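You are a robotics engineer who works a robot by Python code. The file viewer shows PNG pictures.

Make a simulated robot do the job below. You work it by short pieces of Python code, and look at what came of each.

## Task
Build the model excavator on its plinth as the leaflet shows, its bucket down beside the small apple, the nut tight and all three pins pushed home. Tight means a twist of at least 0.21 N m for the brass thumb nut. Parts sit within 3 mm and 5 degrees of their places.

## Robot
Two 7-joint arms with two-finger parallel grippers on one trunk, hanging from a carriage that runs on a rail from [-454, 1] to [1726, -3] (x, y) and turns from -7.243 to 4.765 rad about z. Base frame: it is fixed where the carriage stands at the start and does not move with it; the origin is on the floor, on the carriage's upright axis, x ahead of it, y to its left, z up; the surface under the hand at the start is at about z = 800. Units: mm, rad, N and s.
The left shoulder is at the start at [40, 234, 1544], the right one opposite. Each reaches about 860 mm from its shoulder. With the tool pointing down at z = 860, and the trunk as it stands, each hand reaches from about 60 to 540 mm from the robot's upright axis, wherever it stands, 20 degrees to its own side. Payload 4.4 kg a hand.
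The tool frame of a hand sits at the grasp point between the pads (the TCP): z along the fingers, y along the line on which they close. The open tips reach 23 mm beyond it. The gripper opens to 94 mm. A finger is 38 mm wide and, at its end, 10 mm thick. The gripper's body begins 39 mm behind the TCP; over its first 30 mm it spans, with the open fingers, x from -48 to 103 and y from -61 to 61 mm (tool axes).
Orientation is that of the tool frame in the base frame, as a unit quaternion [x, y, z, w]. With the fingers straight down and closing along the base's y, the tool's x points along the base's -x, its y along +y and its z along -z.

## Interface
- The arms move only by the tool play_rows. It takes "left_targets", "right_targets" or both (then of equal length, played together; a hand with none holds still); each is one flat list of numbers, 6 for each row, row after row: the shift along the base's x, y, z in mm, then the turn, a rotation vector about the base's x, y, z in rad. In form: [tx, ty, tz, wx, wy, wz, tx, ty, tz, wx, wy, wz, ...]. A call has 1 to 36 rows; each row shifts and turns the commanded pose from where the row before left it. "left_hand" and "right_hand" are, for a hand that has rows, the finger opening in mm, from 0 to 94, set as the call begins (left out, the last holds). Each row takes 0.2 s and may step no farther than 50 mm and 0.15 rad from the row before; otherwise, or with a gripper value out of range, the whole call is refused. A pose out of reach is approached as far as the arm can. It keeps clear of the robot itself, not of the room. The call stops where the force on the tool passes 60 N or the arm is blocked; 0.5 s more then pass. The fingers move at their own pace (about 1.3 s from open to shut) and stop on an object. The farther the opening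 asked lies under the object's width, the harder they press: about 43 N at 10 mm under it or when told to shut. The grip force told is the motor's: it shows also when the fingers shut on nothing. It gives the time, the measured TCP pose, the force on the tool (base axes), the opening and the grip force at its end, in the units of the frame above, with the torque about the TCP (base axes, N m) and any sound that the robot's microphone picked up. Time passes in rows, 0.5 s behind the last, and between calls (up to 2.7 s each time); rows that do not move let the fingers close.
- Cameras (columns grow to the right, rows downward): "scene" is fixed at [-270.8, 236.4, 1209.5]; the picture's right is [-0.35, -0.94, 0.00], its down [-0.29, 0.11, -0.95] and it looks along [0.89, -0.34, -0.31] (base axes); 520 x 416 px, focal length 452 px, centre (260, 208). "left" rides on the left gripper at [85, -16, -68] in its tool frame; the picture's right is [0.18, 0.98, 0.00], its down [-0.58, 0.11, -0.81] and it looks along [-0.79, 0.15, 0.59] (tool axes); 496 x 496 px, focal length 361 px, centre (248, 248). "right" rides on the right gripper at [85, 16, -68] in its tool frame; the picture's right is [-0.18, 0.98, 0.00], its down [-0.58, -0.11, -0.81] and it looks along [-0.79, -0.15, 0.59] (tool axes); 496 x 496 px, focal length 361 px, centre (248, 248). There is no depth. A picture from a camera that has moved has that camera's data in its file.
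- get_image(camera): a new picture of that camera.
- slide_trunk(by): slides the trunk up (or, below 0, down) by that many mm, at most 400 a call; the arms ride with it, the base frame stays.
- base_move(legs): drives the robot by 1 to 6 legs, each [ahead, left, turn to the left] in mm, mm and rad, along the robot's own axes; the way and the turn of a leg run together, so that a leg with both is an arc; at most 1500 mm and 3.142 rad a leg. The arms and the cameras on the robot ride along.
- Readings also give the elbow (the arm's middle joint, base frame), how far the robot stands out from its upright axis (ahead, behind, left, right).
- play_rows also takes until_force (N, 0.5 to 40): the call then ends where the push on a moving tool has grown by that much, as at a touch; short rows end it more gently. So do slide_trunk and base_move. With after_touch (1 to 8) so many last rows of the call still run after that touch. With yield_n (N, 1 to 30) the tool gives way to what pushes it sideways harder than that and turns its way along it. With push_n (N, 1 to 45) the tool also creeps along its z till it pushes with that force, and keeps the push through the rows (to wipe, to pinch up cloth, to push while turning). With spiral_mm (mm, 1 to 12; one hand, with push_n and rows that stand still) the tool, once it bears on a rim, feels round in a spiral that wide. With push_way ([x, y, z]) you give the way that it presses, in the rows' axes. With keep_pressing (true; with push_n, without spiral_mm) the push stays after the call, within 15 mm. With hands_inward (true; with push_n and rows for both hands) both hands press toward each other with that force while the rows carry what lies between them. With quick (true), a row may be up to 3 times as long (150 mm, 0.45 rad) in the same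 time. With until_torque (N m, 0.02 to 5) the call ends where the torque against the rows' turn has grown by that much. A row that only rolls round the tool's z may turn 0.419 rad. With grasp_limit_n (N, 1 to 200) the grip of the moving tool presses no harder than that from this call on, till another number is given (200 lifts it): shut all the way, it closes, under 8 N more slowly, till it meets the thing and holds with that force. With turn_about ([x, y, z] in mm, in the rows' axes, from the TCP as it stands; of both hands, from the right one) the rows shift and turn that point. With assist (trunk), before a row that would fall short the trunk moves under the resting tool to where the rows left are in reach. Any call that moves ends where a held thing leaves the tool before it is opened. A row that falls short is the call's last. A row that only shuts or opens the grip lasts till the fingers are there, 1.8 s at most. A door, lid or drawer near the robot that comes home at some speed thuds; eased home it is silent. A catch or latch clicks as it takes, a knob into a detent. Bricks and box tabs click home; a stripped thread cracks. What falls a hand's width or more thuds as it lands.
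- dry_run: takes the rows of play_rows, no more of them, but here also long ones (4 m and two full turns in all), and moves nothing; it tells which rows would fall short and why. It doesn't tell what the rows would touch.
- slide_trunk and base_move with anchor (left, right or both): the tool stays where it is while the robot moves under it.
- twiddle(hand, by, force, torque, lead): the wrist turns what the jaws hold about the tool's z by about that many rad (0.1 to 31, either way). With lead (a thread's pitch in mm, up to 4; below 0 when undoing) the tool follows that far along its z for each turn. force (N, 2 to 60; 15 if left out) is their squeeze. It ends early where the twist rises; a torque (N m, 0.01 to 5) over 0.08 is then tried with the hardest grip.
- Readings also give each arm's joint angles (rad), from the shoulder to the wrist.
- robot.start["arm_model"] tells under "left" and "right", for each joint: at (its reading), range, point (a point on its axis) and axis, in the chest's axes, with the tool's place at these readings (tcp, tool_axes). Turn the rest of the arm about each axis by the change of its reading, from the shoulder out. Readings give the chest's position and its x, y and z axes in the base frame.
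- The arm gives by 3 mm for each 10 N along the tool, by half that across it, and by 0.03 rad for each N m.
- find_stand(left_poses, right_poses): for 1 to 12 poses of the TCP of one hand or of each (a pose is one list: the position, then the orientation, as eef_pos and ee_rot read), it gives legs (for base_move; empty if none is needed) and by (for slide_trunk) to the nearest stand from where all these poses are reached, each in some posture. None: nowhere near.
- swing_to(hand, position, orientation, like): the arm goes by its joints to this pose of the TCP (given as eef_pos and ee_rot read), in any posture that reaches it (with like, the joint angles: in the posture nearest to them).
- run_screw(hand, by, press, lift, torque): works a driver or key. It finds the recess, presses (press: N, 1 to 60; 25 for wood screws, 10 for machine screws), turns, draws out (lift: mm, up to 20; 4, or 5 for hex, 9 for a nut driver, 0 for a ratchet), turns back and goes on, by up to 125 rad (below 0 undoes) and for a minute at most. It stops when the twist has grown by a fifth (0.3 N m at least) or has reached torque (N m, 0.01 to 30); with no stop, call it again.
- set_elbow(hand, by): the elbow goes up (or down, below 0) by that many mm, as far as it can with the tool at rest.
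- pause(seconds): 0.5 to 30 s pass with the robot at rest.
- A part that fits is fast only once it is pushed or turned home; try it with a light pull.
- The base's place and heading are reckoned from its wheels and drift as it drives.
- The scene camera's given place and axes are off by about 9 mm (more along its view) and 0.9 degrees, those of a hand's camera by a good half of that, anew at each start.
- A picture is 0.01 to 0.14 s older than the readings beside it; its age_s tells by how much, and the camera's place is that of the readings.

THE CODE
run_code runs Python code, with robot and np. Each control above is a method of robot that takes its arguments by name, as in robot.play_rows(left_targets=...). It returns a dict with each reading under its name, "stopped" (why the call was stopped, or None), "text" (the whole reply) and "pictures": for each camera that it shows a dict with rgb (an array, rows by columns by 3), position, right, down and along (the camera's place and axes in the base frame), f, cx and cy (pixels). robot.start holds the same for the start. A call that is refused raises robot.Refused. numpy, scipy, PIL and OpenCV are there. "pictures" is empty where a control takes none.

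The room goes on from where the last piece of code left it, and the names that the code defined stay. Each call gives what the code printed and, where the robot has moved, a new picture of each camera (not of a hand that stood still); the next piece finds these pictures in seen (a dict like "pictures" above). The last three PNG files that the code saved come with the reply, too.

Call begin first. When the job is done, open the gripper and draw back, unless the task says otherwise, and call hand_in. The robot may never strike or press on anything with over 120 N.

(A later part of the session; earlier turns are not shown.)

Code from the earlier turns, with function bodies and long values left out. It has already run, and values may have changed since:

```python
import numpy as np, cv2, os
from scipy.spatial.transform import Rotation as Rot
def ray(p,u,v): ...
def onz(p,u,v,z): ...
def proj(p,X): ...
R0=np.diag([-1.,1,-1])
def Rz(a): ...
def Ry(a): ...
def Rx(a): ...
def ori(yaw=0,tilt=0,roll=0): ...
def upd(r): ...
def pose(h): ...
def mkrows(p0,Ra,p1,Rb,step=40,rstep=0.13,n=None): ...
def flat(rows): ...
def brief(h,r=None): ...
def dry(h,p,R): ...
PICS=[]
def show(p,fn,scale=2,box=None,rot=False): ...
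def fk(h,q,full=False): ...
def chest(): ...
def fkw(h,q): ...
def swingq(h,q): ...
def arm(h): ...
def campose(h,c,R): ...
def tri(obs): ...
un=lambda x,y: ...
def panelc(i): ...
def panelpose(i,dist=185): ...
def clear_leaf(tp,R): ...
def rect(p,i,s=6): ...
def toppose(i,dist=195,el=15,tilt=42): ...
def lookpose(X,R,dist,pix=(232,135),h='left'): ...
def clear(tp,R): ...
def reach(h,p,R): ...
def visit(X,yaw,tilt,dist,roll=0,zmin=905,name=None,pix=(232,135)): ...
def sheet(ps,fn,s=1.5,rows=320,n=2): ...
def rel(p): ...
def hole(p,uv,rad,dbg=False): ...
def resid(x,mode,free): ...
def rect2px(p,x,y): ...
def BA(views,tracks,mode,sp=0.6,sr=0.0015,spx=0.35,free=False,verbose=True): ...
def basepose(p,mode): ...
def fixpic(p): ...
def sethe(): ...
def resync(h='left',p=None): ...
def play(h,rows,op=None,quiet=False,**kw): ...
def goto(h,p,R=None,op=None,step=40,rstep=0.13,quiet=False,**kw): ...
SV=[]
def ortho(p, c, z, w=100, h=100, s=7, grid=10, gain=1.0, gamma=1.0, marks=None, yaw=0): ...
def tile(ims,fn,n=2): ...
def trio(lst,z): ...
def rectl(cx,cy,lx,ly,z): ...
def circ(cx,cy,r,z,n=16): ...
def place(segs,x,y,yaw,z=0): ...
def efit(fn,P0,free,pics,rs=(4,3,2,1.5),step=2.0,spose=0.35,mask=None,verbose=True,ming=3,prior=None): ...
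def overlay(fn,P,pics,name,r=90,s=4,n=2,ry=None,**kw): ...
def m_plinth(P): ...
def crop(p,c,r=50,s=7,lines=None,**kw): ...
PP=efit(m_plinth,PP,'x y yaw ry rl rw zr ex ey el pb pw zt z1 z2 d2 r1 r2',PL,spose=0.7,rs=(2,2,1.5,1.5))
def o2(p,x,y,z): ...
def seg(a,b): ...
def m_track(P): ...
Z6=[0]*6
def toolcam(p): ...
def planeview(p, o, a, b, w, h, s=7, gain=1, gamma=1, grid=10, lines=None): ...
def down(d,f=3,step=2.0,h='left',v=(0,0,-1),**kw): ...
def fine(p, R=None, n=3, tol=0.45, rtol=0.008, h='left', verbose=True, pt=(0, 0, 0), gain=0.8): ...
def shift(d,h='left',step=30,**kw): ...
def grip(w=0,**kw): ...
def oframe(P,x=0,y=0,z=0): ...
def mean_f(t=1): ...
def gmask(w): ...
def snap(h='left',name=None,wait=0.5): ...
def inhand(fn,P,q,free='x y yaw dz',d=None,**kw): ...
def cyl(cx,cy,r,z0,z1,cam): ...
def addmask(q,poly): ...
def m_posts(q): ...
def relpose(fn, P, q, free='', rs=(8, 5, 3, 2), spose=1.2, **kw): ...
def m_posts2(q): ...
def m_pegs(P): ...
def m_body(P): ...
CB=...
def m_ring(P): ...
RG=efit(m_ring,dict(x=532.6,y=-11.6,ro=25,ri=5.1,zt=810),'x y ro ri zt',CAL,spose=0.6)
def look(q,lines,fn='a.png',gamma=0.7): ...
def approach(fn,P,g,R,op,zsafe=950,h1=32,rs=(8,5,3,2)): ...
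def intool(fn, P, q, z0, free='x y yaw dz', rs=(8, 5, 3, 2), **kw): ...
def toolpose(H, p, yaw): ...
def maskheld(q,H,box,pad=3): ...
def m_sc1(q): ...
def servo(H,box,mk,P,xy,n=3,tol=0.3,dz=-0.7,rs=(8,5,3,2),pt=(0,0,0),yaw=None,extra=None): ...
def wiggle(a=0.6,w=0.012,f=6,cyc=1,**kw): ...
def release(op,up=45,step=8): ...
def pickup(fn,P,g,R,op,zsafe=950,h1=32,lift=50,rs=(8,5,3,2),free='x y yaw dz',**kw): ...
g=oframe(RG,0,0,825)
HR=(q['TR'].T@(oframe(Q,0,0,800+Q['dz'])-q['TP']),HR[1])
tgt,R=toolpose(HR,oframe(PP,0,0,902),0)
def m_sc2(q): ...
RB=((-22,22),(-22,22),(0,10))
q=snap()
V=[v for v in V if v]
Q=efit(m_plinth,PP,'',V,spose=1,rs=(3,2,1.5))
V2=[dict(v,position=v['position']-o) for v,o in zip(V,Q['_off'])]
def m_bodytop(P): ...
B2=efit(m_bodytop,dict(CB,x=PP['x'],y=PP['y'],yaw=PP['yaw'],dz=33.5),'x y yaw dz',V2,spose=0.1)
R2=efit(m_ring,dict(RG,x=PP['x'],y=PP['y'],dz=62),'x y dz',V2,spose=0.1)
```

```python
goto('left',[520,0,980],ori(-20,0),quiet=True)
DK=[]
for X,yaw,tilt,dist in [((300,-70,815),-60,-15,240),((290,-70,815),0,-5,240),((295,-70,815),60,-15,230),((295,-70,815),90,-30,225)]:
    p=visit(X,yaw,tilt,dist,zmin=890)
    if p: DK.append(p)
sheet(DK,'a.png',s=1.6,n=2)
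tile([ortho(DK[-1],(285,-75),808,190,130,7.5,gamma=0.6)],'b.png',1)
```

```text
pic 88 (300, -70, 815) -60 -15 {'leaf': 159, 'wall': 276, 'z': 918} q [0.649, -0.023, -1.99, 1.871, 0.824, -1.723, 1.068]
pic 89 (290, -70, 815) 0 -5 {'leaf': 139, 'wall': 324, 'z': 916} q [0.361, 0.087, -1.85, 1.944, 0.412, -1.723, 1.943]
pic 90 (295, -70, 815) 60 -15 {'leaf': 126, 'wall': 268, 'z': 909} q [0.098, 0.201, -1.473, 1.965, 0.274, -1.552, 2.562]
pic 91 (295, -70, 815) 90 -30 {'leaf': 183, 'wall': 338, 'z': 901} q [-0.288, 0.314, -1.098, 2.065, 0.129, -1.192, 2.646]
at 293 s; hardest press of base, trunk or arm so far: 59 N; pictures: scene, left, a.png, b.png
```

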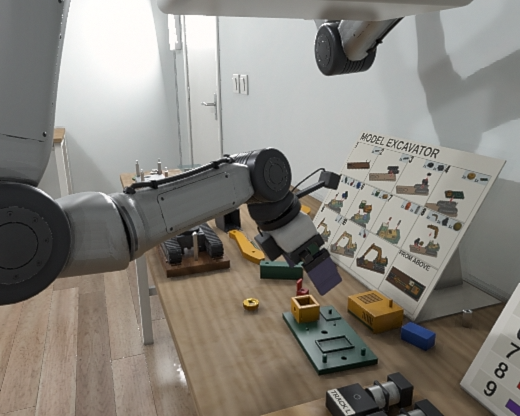

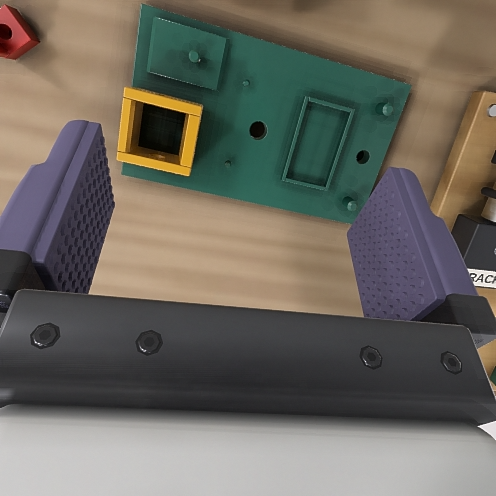

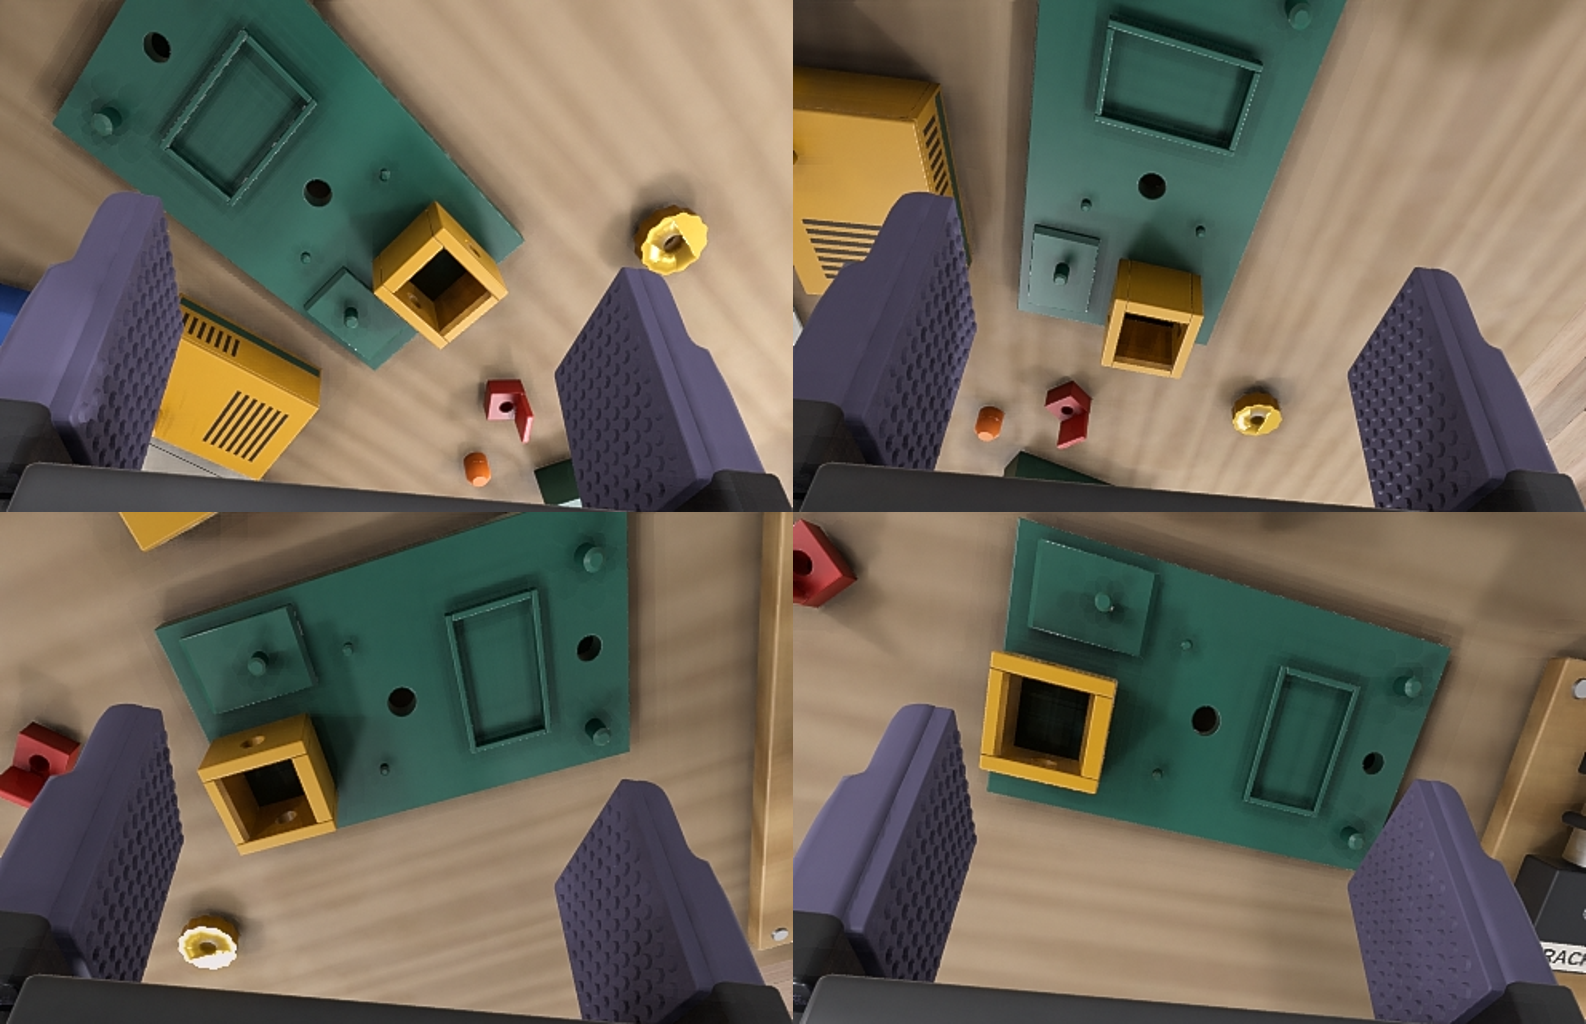

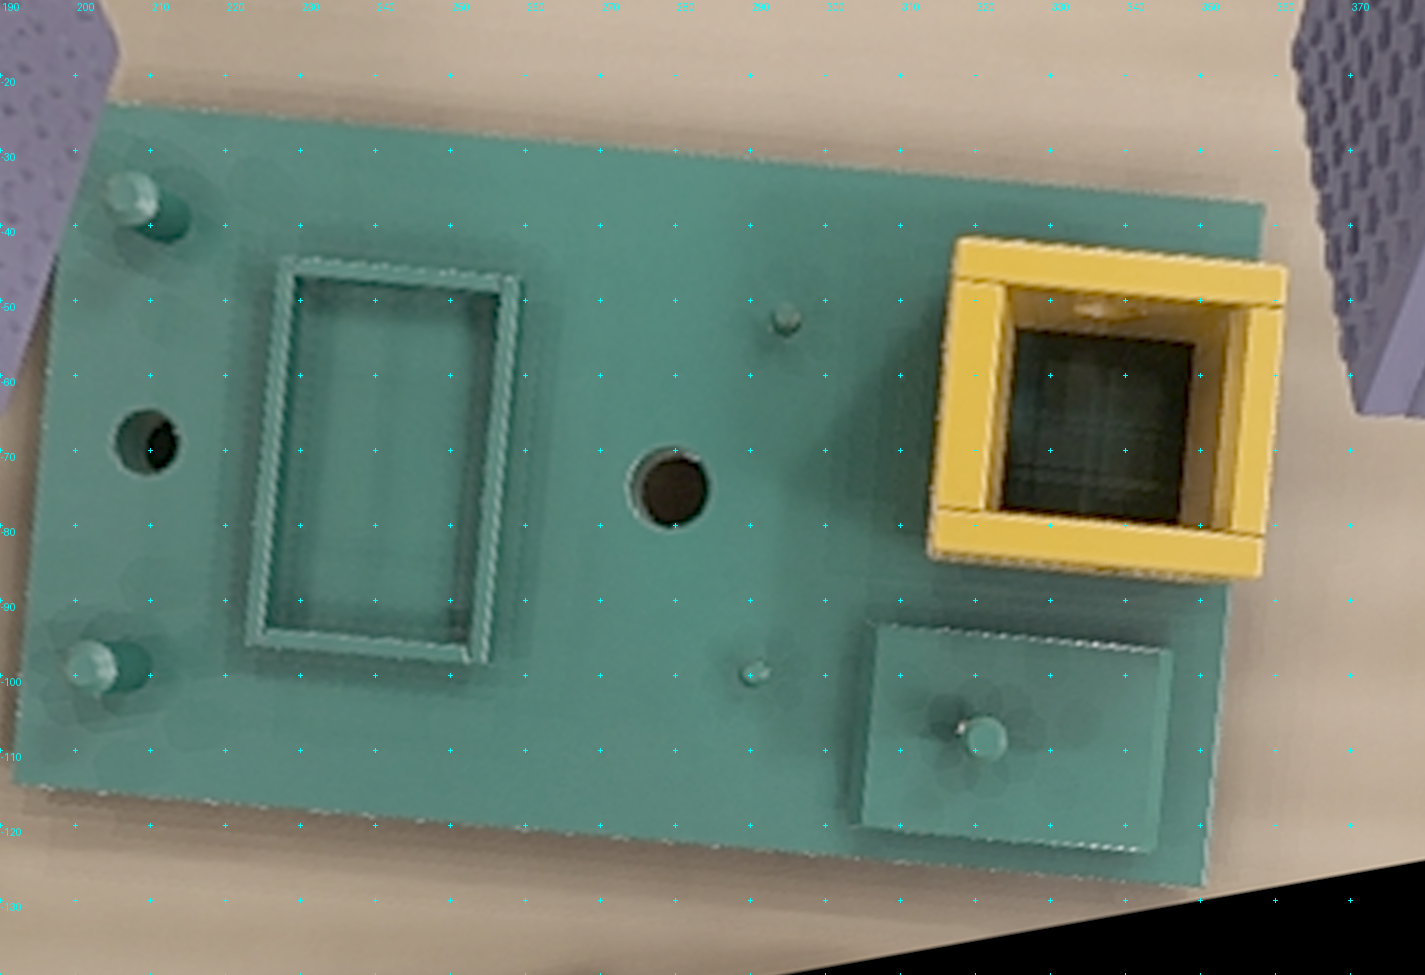

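```python
a,b,c,d=DK
def px(p,x,y,ox,oy): return (p,(x-ox)/1.6,(y-oy)/1.6)
def T(name,obs):
    X,e=tri(obs); L=Rz(5)@(X-[279.3,-75,0]); print(name,X.round(1),'local',L.round(1),e); return X
T('hole',[px(a,317,192,0,0),px(b,1152,186,793,0),px(c,402,702,0,512),px(d,1206,720,793,512)])
T('rhole',[px(a,157,47,0,0),px(c,589,648,0,512),px(d,1373,763,793,512)])
T('cwpeg-',[px(a,101,124,0,0),px(c,593,560,0,512),px(d,1414,688,793,512)])
T('cwpeg+',[px(b,1299,17,793,0),px(c,602,737,0,512),px(d,1356,842,793,512)])
T('seatpeg',[px(a,351,319,0,0),px(b,1061,276,793,0),px(c,257,665,0,512),px(d,1102,601,793,512)])
T('small-',[px(a,305,259,0,0),px(b,1086,206,793,0),px(c,348,650,0,512),px(d,1186,645,793,512)])
T('small+',[px(a,385,177,0,0),px(b,1200,232,793,0),px(c,384,770,0,512),px(d,1157,774,793,512)])
T('sock f+',[px(a,508,292,0,0),px(b,1179,378,793,0),px(c,241,853,0,512),px(d,980,767,793,512)])
T('sock f-',[px(a,441,349,0,0),px(b,1101,367,793,0),px(c,199,768,0,512),px(d,991,654,793,512)])
T('sock r+',[px(a,443,228,0,0),px(b,1202,311,793,0),px(c,336,829,0,512),px(d,1097,793,793,512)])
T('frame r-',[px(a,163,148,0,0),px(b,1110,22,793,0),px(c,537,591,0,512),px(d,1360,687,793,512)])
T('frame f+',[px(a,316,103,0,0),px(b,1233,153,793,0),px(c,473,752,0,512),px(d,1245,800,793,512)])
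T('pad f-',[px(b,1028,308,793,0),px(c,182,639,0,512),px(d,1043,540,793,512)])
T('pad r+',[px(b,1099,238,793,0),px(c,316,686,0,512),px(d,1139,656,793,512)])
T('corner f-',[px(a,376,370,0,0),px(b,1019,309,793,0),px(c,157,629,0,512),px(d,1019,517,793,512)])
T('corner r-',[px(a,54,124,0,0),px(d,1451,649,793,512)])
```

```text
hole [279.5 -75.9 810.6] local [  0.3  -0.9 810.6] [1.1, 1.5, 1.2, 0.8]
rhole [210.6 -70.2 810.4] local [-68.9  -1.2 810.4] [0.9, 1.3, 1.6]
cwpeg- [208.2 -99.7 821.4] local [-68.7 -30.8 821.4] [1.0, 1.5, 2.3]
cwpeg+ [213.3 -39.9 820.3] local [-68.9  29.2 820.3] [1.2, 1.7, 1.1]
seatpeg [ 320.9 -108.3  819.8] local [ 44.3 -29.6 819.8] [1.3, 1.6, 1.3, 1.2]
small- [ 291.  -100.3  813.2] local [ 13.9 -24.2 813.2] [1.7, 1.8, 1.6, 1.5]
small+ [295.2 -54.1 812.9] local [ 14.   22.2 812.9] [1.9, 1.4, 1.1, 1.0]
sock f+ [354.9 -52.7 837.7] local [ 73.3  28.8 837.7] [1.1, 1.1, 1.7, 1.0]
sock f- [351.6 -88.  838.7] local [ 73.2  -6.7 838.7] [1.2, 1.5, 3.8, 2.4]
sock r+ [316.8 -49.5 837. ] local [ 35.1  28.7 837. ] [2.7, 1.8, 0.4, 1.5]
frame r- [226.3 -96.  816.2] local [-51.  -25.5 816.2] [2.0, 2.1, 2.4, 0.4]
frame f+ [260.1 -49.3 815. ] local [-21.4  23.9 815. ] [2.2, 1.8, 1.3, 0.9]
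pad f- [ 341.5 -122.7  816.8] local [ 66.1 -42.1 816.8] [2.3, 3.9, 1.0]
pad r+ [306.9 -93.3 809.3] local [ 29.1 -15.8 809.3] [0.3, 0.8, 0.7]
corner f- [ 350.  -128.3  810.1] local [ 75.1 -46.9 810.1] [1.4, 1.9, 2.8, 0.5]
corner r- [ 194.4 -113.9  813.1] local [-81.2 -46.2 813.1] [0.4, 0.4]
at 293 s; hardest press of base, trunk or arm so far: 59 N; pictures: none, as the robot has not moved
```

```python
def box2(x0,x1,y0,y1,z): return rectl((x0+x1)/2,(y0+y1)/2,x1-x0,y1-y0,z)
def m_deck_parts(P):
    D={}
    D['out']=box2(P['xr'],P['xf'],-P['hw'],P['hw'],P['zt'])
    D['hole']=circ(0,0,P['rc'],P['zt'],12); D['rhole']=circ(-P['d2'],0,P['rr'],P['zt'],12)
    D['frame']=box2(P['fx0'],P['fx1'],-P['fy'],P['fy'],P['fz'])+box2(P['fx0']+P['ft'],P['fx1']-P['ft'],-P['fy']+P['ft'],P['fy']-P['ft'],P['fz'])
    D['sock']=box2(P['sx0'],P['sx1'],P['sy0'],P['sy1'],P['sz'])+box2(P['ix0'],P['ix1'],P['iy0'],P['iy1'],P['sz'])
    D['pad']=box2(P['px0'],P['px1'],P['py0'],P['py1'],P['pz'])
    D['cwpeg']=circ(P['cx'],P['cy'],P['cr'],P['cz'],10)+circ(P['cx'],-P['cy'],P['cr'],P['cz'],10)
    D['speg']=circ(P['qx'],P['qy'],P['qr'],P['qz'],10)
    return D
def m_deck(P,parts=None):
    D=m_deck_parts(P); return place([s for k in (parts or D) for s in D[k]],P['x'],P['y'],P['yaw'],P.get('dz',0))
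DP=dict(x=279.5,y=-75.9,yaw=-5,xr=-83,xf=75,hw=45.2,zt=810.3,rc=5.4,d2=69.2,rr=4.4,fx0=-51.8,fx1=-21.5,fy=24.7,fz=815.3,ft=2.2,sx0=34.5,sx1=73,sy0=-5.8,sy1=29.5,sz=837.8,ix0=40.5,ix1=67.8,iy0=-0.8,iy1=24.5,px0=28.5,px1=66.5,py0=-41.5,py1=-15.5,pz=815,cx=-69.1,cy=30,cr=2.4,cz=821.5,qx=44,qy=-28.7,qr=2.4,qz=820)
DP=efit(m_deck,DP,[k for k in DP],DK,spose=0.7,rs=(3,2,1.5,1.2),step=1.5)
overlay(m_deck,DP,DK,'a.png',r=150,ry=110,s=3,gamma=0.6)
```

```text
x=279.46(0.39) y=-76.83(0.35) yaw=-4.94(0.01) xr=-82.89(0.41) xf=74.38(0.37) hw=45.17(0.22) zt=811.15(1.10) rc=4.68(0.07) d2=69.10(0.36) rr=3.66(0.08) fx0=-52.01(0.26) fx1=-20.77(0.13) fy=24.00(0.12) fz=815.84(1.08) ft=2.17(0.02) sx0=34.73(0.19) sx1=73.04(0.36) sy0=-5.18(0.04) sy1=30.94(0.15) sz=838.83(0.97) ix0=40.66(0.22) ix1=66.16(0.33) iy0=-0.33(0.04) iy1=26.09(0.13) px0=29.18(0.17) px1=67.40(0.34) py0=-40.82(0.20) py1=-14.35(0.08) pz=814.90(1.08) cx=-68.16(0.35) cy=29.31(0.16) cr=3.16(0.06) cz=823.36(1.07) qx=43.52(0.25) qy=-27.70(0.15) qr=2.98(0.05) qz=823.04(1.07) | n [662, 635, 723, 700] of 782 rms 0.20 off [[0.3, -0.5, 0.7], [0.2, 1.0, -0.8], [-0.6, -0.9, 0.2], [0.0, 0.5, -0.2]]
at 293 s; hardest press of base, trunk or arm so far: 59 N; pictures: a.png
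```

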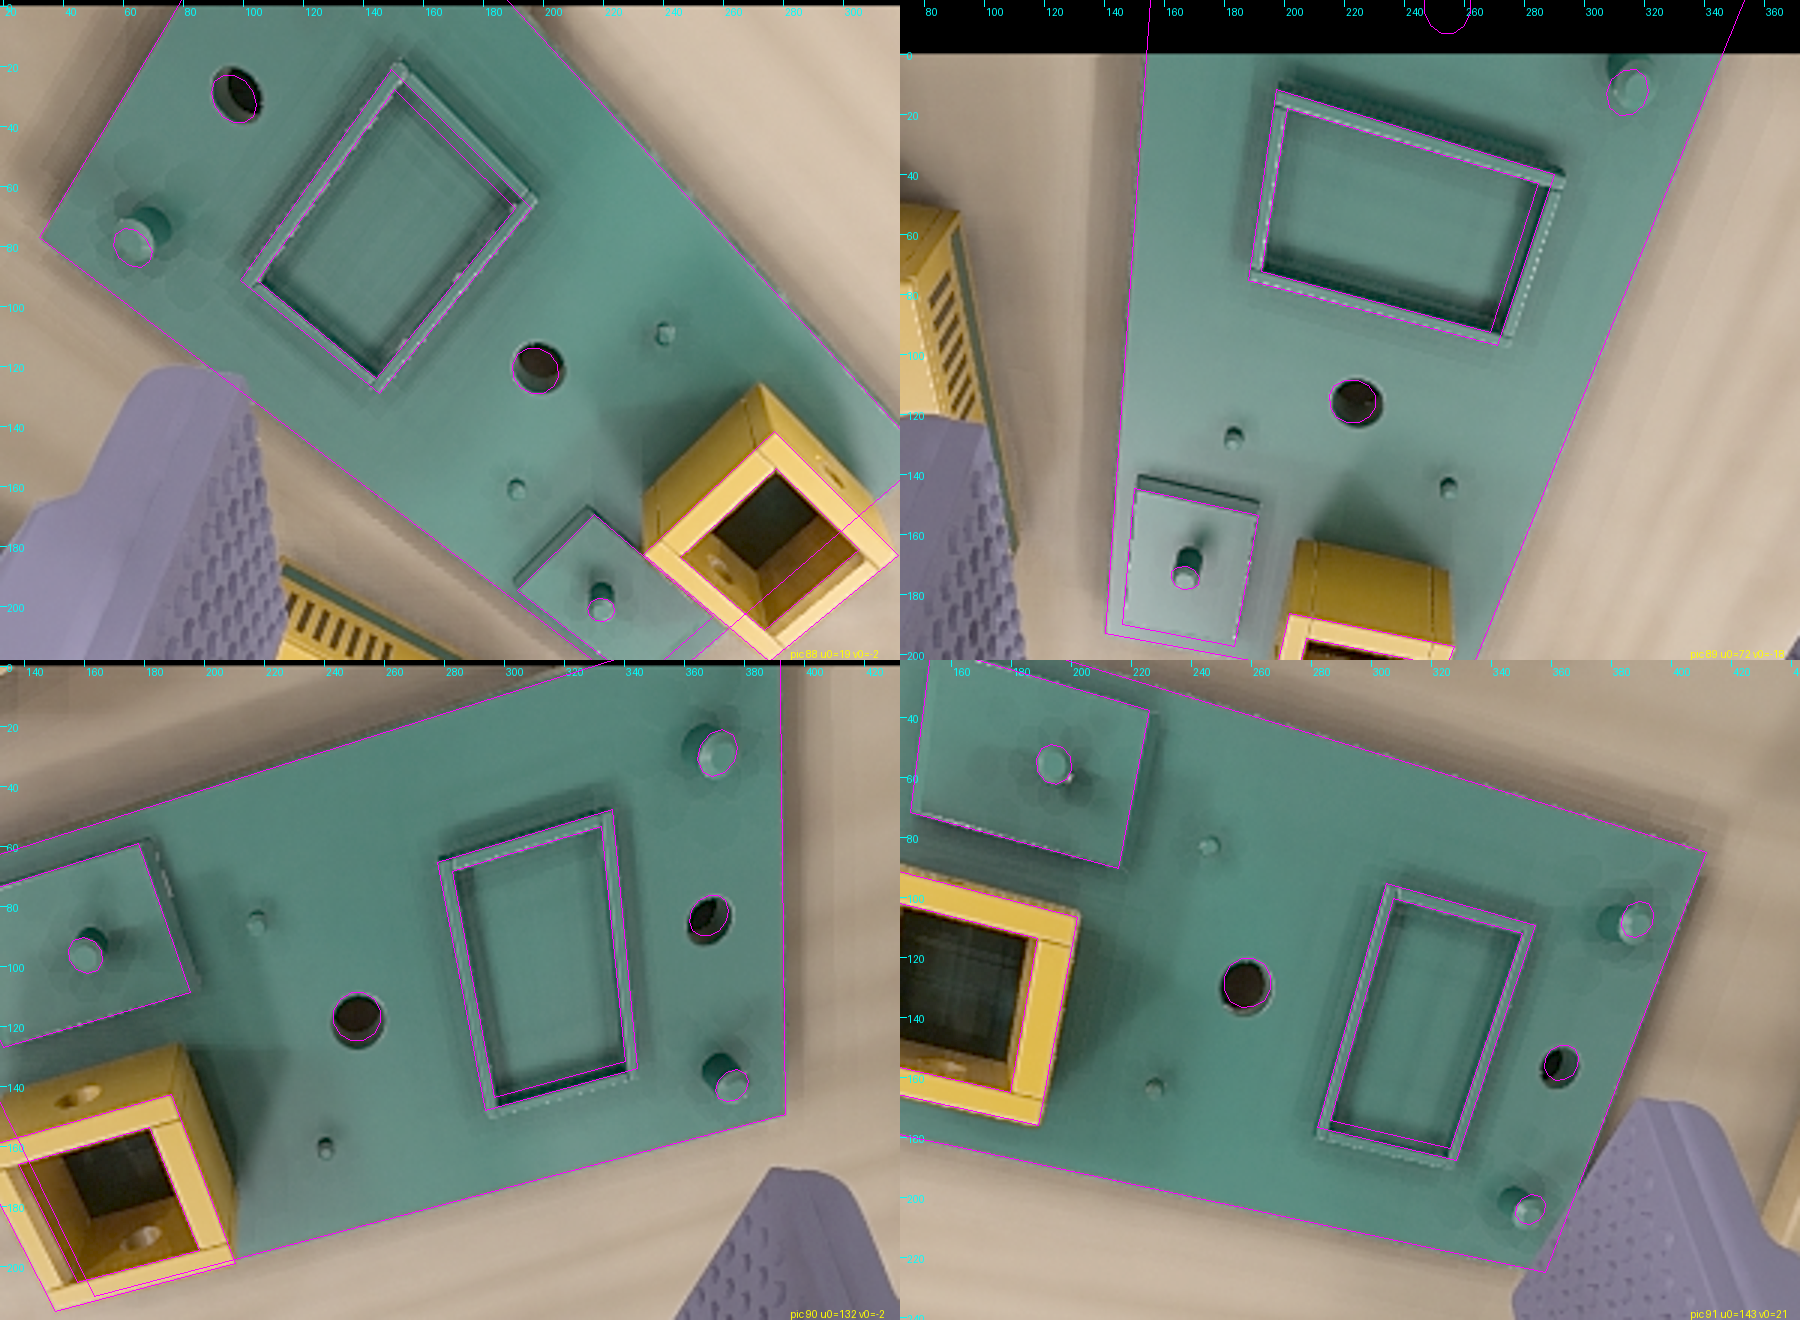

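```python
_mdp=m_deck_parts
def m_deck_parts(P):
    D=_mdp(P); D['out']=box2(P['xr'],P['xf'],P['y0'],P['y1'],P['zt']); return D
DP.update(y=-75.9,y0=-46.1,y1=44.3,rc=5.4,rr=4.4,fy=24.9,cx=-69,cy=30,cr=2.5,cz=823)
for k in('sy0','sy1','iy0','iy1','py0','py1','qy'): DP[k]-=0.9
DP=efit(m_deck,DP,[k for k in DP if k not in('hw','_off')],DK+[SV[1]],spose=0.7,rs=(2,1.5,1.2,1.2),step=1.5)
overlay(m_deck,DP,DK+[SV[1]],'a.png',r=150,ry=100,s=3,gamma=0.6)
```

```text
x=279.78(0.33) y=-75.69(0.32) yaw=-4.94(0.01) xr=-83.10(0.36) xf=74.31(0.32) zt=811.07(1.01) rc=5.25(0.04) d2=69.25(0.30) rr=4.27(0.04) fx0=-52.19(0.23) fx1=-20.93(0.10) fy=25.10(0.11) fz=815.70(0.99) ft=2.18(0.02) sx0=34.60(0.16) sx1=73.02(0.32) sy0=-6.30(0.04) sy1=29.88(0.13) sz=838.73(0.90) ix0=40.55(0.18) ix1=66.08(0.29) iy0=-1.43(0.04) iy1=25.02(0.11) px0=29.06(0.14) px1=67.36(0.29) py0=-42.00(0.18) py1=-15.46(0.07) pz=814.79(1.00) cx=-68.44(0.31) cy=29.49(0.15) cr=2.63(0.06) cz=823.51(0.99) qx=43.34(0.20) qy=-28.86(0.14) qr=3.05(0.05) qz=823.07(0.98) y0=-46.33(0.20) y1=44.07(0.19) | n [679, 651, 722, 713, 745] of 784 rms 0.19 off [[0.2, -0.6, 0.6], [0.2, 0.9, -0.8], [-0.6, -0.9, 0.1], [-0.1, 0.4, -0.3], [0.2, 0.2, 0.4]]
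at 293 s; hardest press of base, trunk or arm so far: 59 N; pictures: a.png
```

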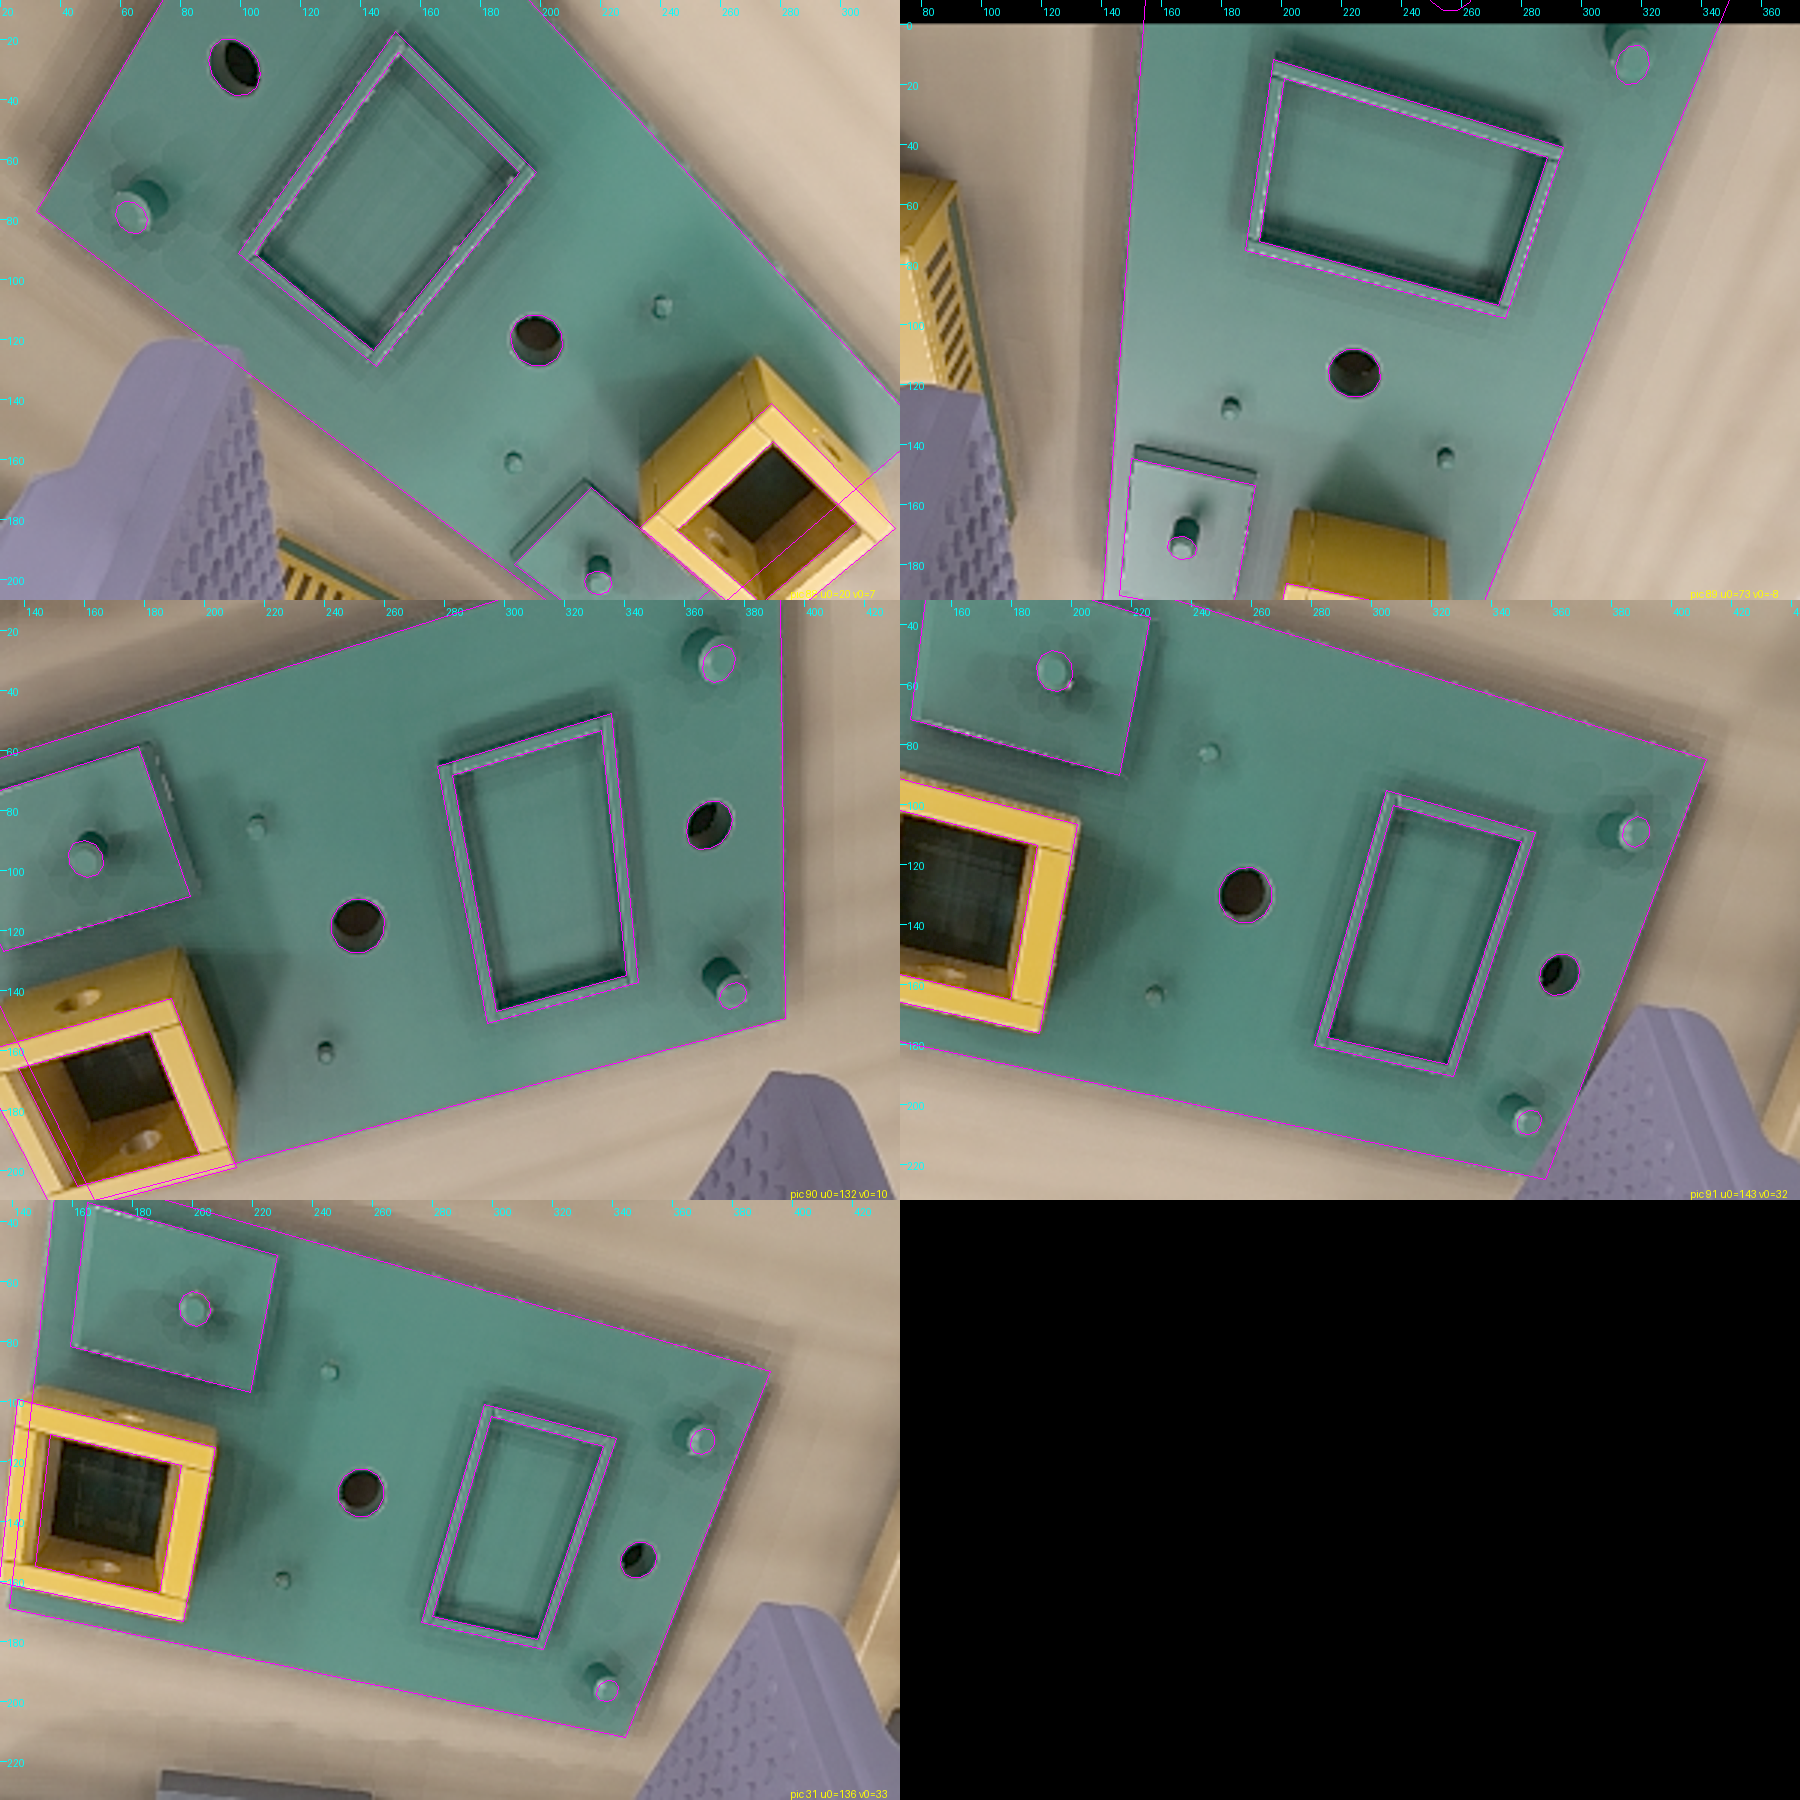

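```python
g=oframe(DP,-12,-1.13,824.8); R=ori(DP['yaw'])
goto('left',[300,-60,930],ori(30,0),quiet=True)
q,t=approach(m_deck,DP,g,R,94,zsafe=920,h1=16)
for k in range(3):
    e=g-t; e[2]=-1
    shift(e*[0.9,0.9,1],quiet=True)
    q=snap(); t,Q=relpose(m_deck,DP,q,verbose=False); print(q['TP'],t,g,np.degrees(Rot.from_matrix(q['TR']@R.T).as_rotvec()))
    if np.linalg.norm((g-t)[:2])<0.5: break
look(q,m_deck(Q)+Q['_off'][0])
```

```text
| n [422] of 638 rms 0.32 off [[0.8, -0.4, -0.5]]
hover [268.432 -75.995 838.994] [267.585 -75.596 839.536] [267.729 -75.784 824.8  ]
[268.361 -76.255 837.524] [267.546 -75.588 838.562] [267.729 -75.784 824.8  ] [0.239 0.218 0.058]
at 300 s; hardest press of base, trunk or arm so far: 59 N; pictures: scene, left, a.png
```

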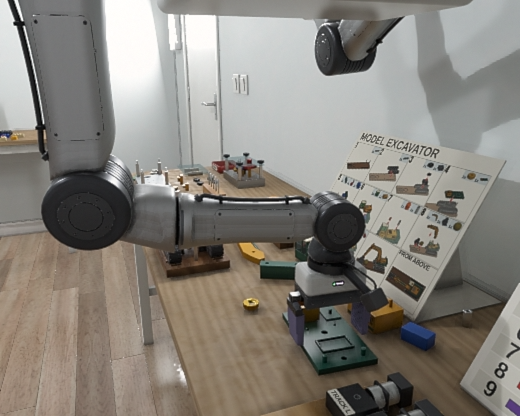

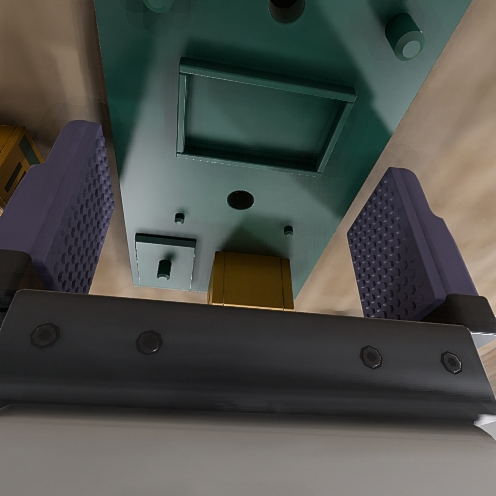

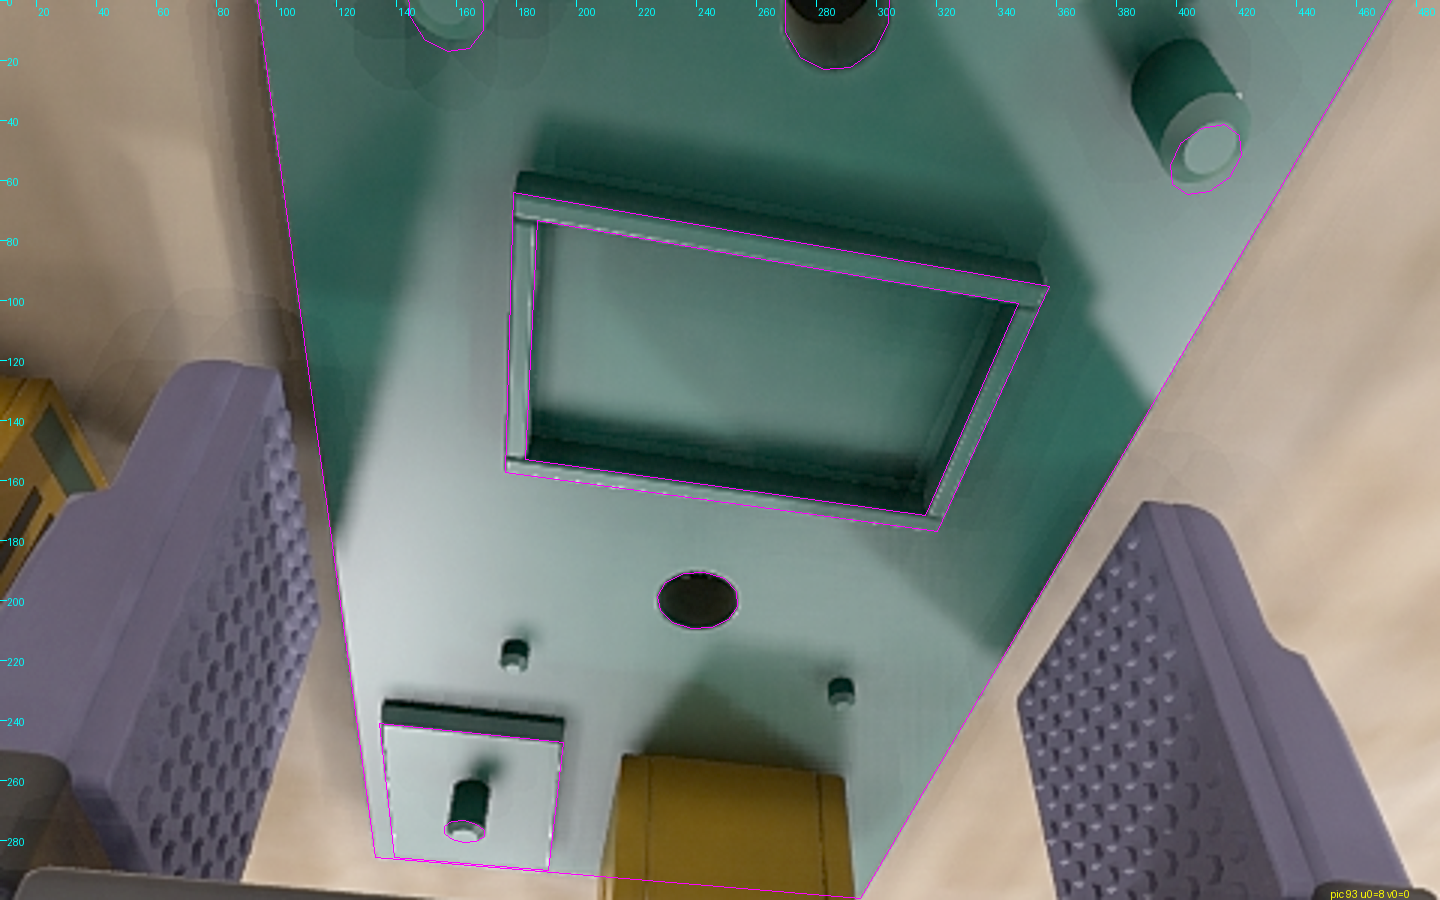

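```python
r=down(13,3,step=1.5)
if not r['stopped']:
    grip(0); q1=snap(); print(q1['TP'])
    shift([0,0,50],step=12,quiet=True); mean_f(); q=snap()
    HD,Q=intool(m_deck,DP,q,np.array([g[0],g[1],q1['TP'][2]]))
```

```text
left p [268.5 -76.4 825.7] yaw -4.9 z [-0.004  0.004 -1.   ] F [0.4, 0.1, -0.4] T [0.01, 0.03, -0.02] w 93.9 gf 0.2 | stop: None 
left p [268.4 -76.5 825.9] yaw -4.9 z [-0.004  0.004 -1.   ] F [1.3, 0.6, -0.4] T [0.01, 0.03, -0.01] w 91.6 gf 42.6 | stop: None 
[268.296 -75.827 825.003]
meanF [0.08, 0.02, -1.35] T [0.02, 0.01, -0.02] w 91.6 gf 43.4
x=279.99(0.03) y=-75.34(0.02) yaw=-4.84(0.02) dz=48.44(0.03) | n [295] of 638 rms 0.37 off [[-0.0, 0.0, -0.0]]
in tool [-12.345   1.19   25.882] rot [-0.2    0.319  0.037]
at 306 s; hardest press of base, trunk or arm so far: 59 N; pictures: scene, left, a.png
```

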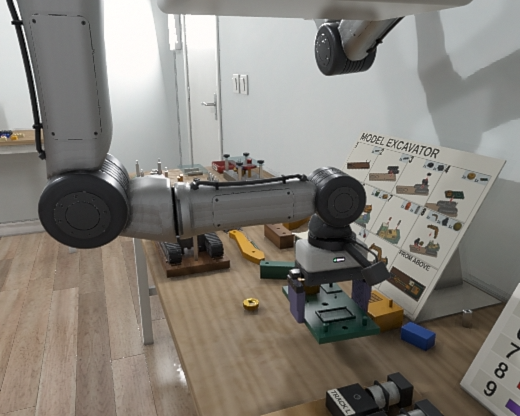

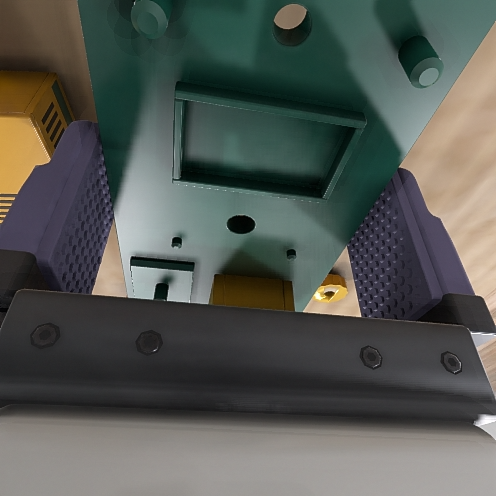

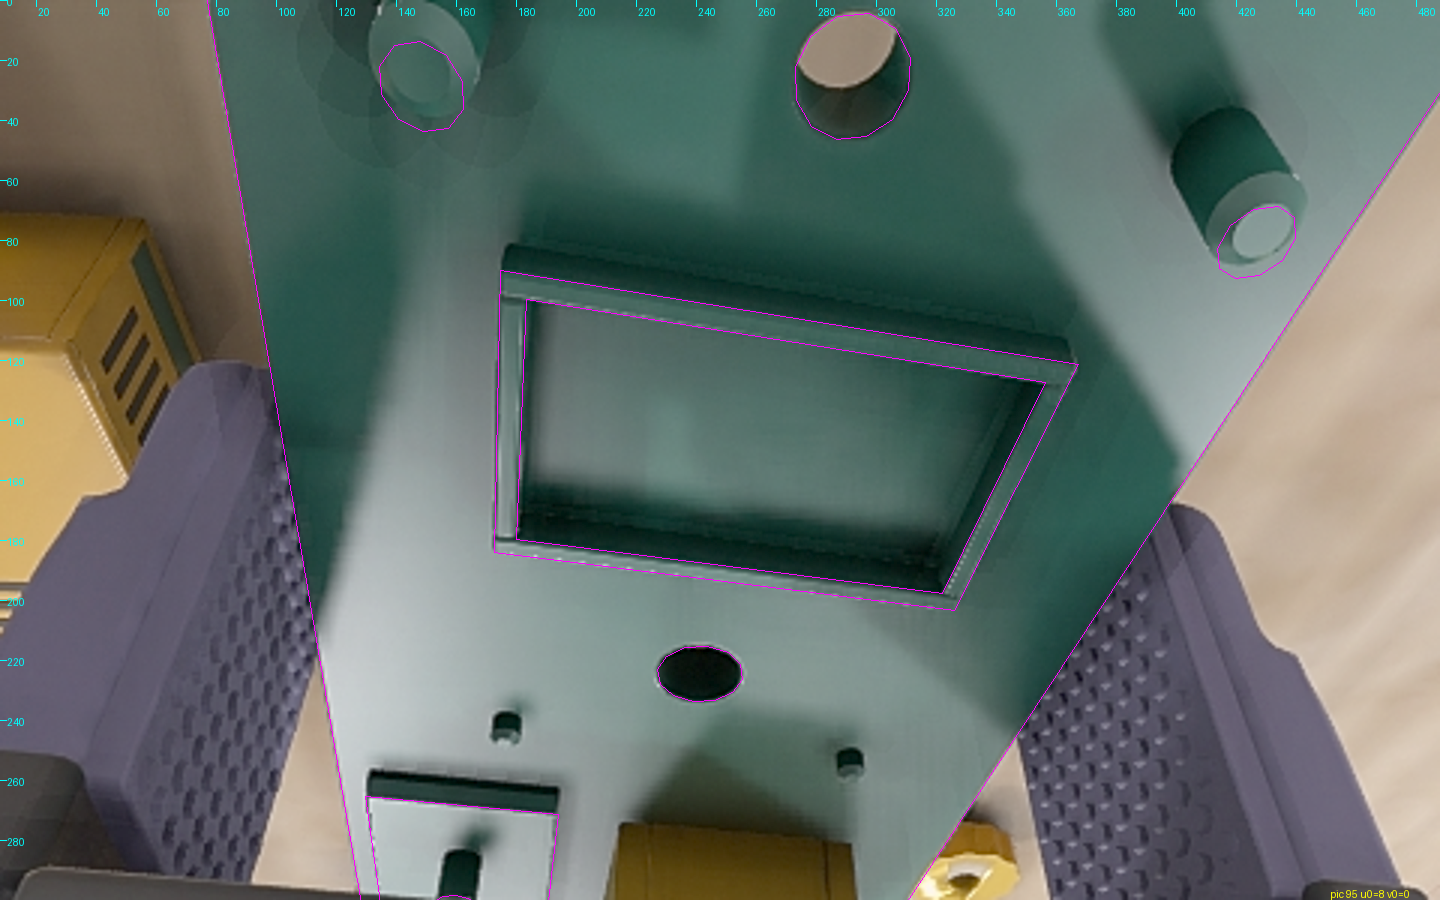

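```python
HD=(HD[0],R0.T@Rz(0.0)); 
tgt,R=toolpose(HD,oframe(PP,0,0,903),PP['yaw']); print(tgt)
goto('left',[300,-50,960],step=20,quiet=True)
goto('left',[tgt[0],tgt[1],960],R,step=30,quiet=True)
goto('left',tgt+[0,0,2],R,step=10,quiet=True)
def blind(H,xy,yaw,n=3,dz=-0.8,bias=(0,0),tol=0.35):
    # several readings, tied together by the small steps between them
    est=None; Rt=None
    for k in range(n+1):
        q=snap(); o=q['TP']+q['TR']@H[0]; Ro=q['TR']@H[1]
        ye=(yaw-np.degrees(np.arctan2(Ro[1,0],Ro[0,0]))+180)%360-180
        est=o if est is None else 0.6*o+0.4*est
        e=np.r_[np.array(xy[:2])+bias-est[:2],dz]
        print('blind',k,'obj',o.round(2),'err',e[:2].round(2),'yawerr %.2f'%ye,'tilt',(q['TR'][:2,2]*1e3).round(0))
        if k==n: break
        e[:2]=np.where(abs(e[:2])>tol,e[:2]*0.9,0); w=np.array([0,0,np.radians(ye) if abs(ye)>0.25 else 0])
        play('left',[list(e-np.cross(w,o-q['TP']))+list(w)],quiet=True); est=est+e
    return q,o
q,o=blind(HD,oframe(PP),PP['yaw'])
r=down(16,3,step=1.0)
mean_f(); q=snap(); print(q['TP'],'bottom z',q['TP'][2]-HD[0][2])
```

```text
[668.187  53.444 928.882]
blind 0 obj [679.66  56.64 901.49] err [ 0.87 -1.96] yawerr -0.09 tilt [-5.  2.]
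blind 1 obj [680.2   54.59 901.15] err [ 0.23 -0.03] yawerr -0.12 tilt [-6.  3.]
blind 2 obj [679.96  54.66 900.63] err [0.44 0.  ] yawerr -0.18 tilt [-7.  5.]
blind 3 obj [680.42  53.4  899.  ] err [0.08 0.77] yawerr -0.21 tilt [-5.  5.]
left p [669.2  51.9 909.5] yaw 0.3 z [-0.008  0.004 -1.   ] F [-0.4, -0.6, -1.4] T [-0.05, 0.02, 0.02] w 91.6 gf 42.6 | stop: None 
meanF [-0.15, 0.37, -1.11] T [-0.03, 0.0, 0.01] w 91.6 gf 42.9
[669.212  51.752 909.65 ] bottom z 883.7682029633645
at 320 s; hardest press of base, trunk or arm so far: 59 N; pictures: scene, left
```

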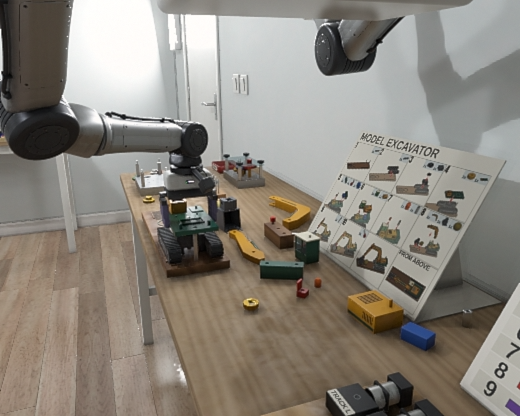

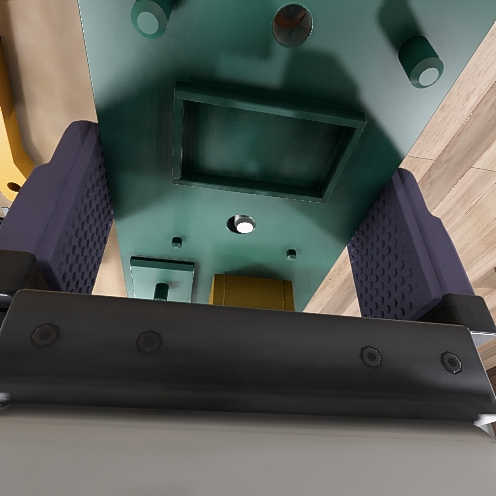

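```python
def deckin(q,H,P=None):
    o=q['TP']+q['TR']@H[0]; Ro=q['TR']@H[1]
    return dict(P or DP,x=o[0],y=o[1],dz=o[2]-800,yaw=np.degrees(np.arctan2(Ro[1,0],Ro[0,0])))
def m_tip(P): return place(circ(0,0,P['r1'],P['z1'],12),P['x'],P['y'],0)
q['mask']=gmask(q['w'])
Tp=efit(m_tip,dict(PP),'x y',[q],spose=0,rs=(5,3,2),step=1)
Dq=efit(lambda P:m_deck(P,['hole','rhole','frame']),deckin(q,HD),'x y yaw dz',[q],spose=0,rs=(5,3,2),step=1)
print('post - hole',Tp['x']-Dq['x'],Tp['y']-Dq['y'])
tile([crop(q,(243,225),35,10,lines=np.r_[m_tip(Tp),m_deck(Dq)]),crop(q,(292,30),35,10,lines=np.r_[m_deck(Dq),place(circ(-69.2,0,3.9,881,12),Tp['x'],Tp['y'],PP['yaw'])],gamma=0.6)],'a.png')
```

```text
x=680.45(0.10) y=54.19(0.08) | n [12] of 12 rms 0.23 off [[-0.0, -0.0, 0.0]]
x=681.41(0.03) y=53.02(0.03) yaw=0.24(0.04) dz=83.64(0.04) | n [335] of 336 rms 0.29 off [[-0.0, -0.0, -0.0]]
post - hole -0.9561631254706526 1.1697700086708025
at 320 s; hardest press of base, trunk or arm so far: 59 N; pictures: a.png
```

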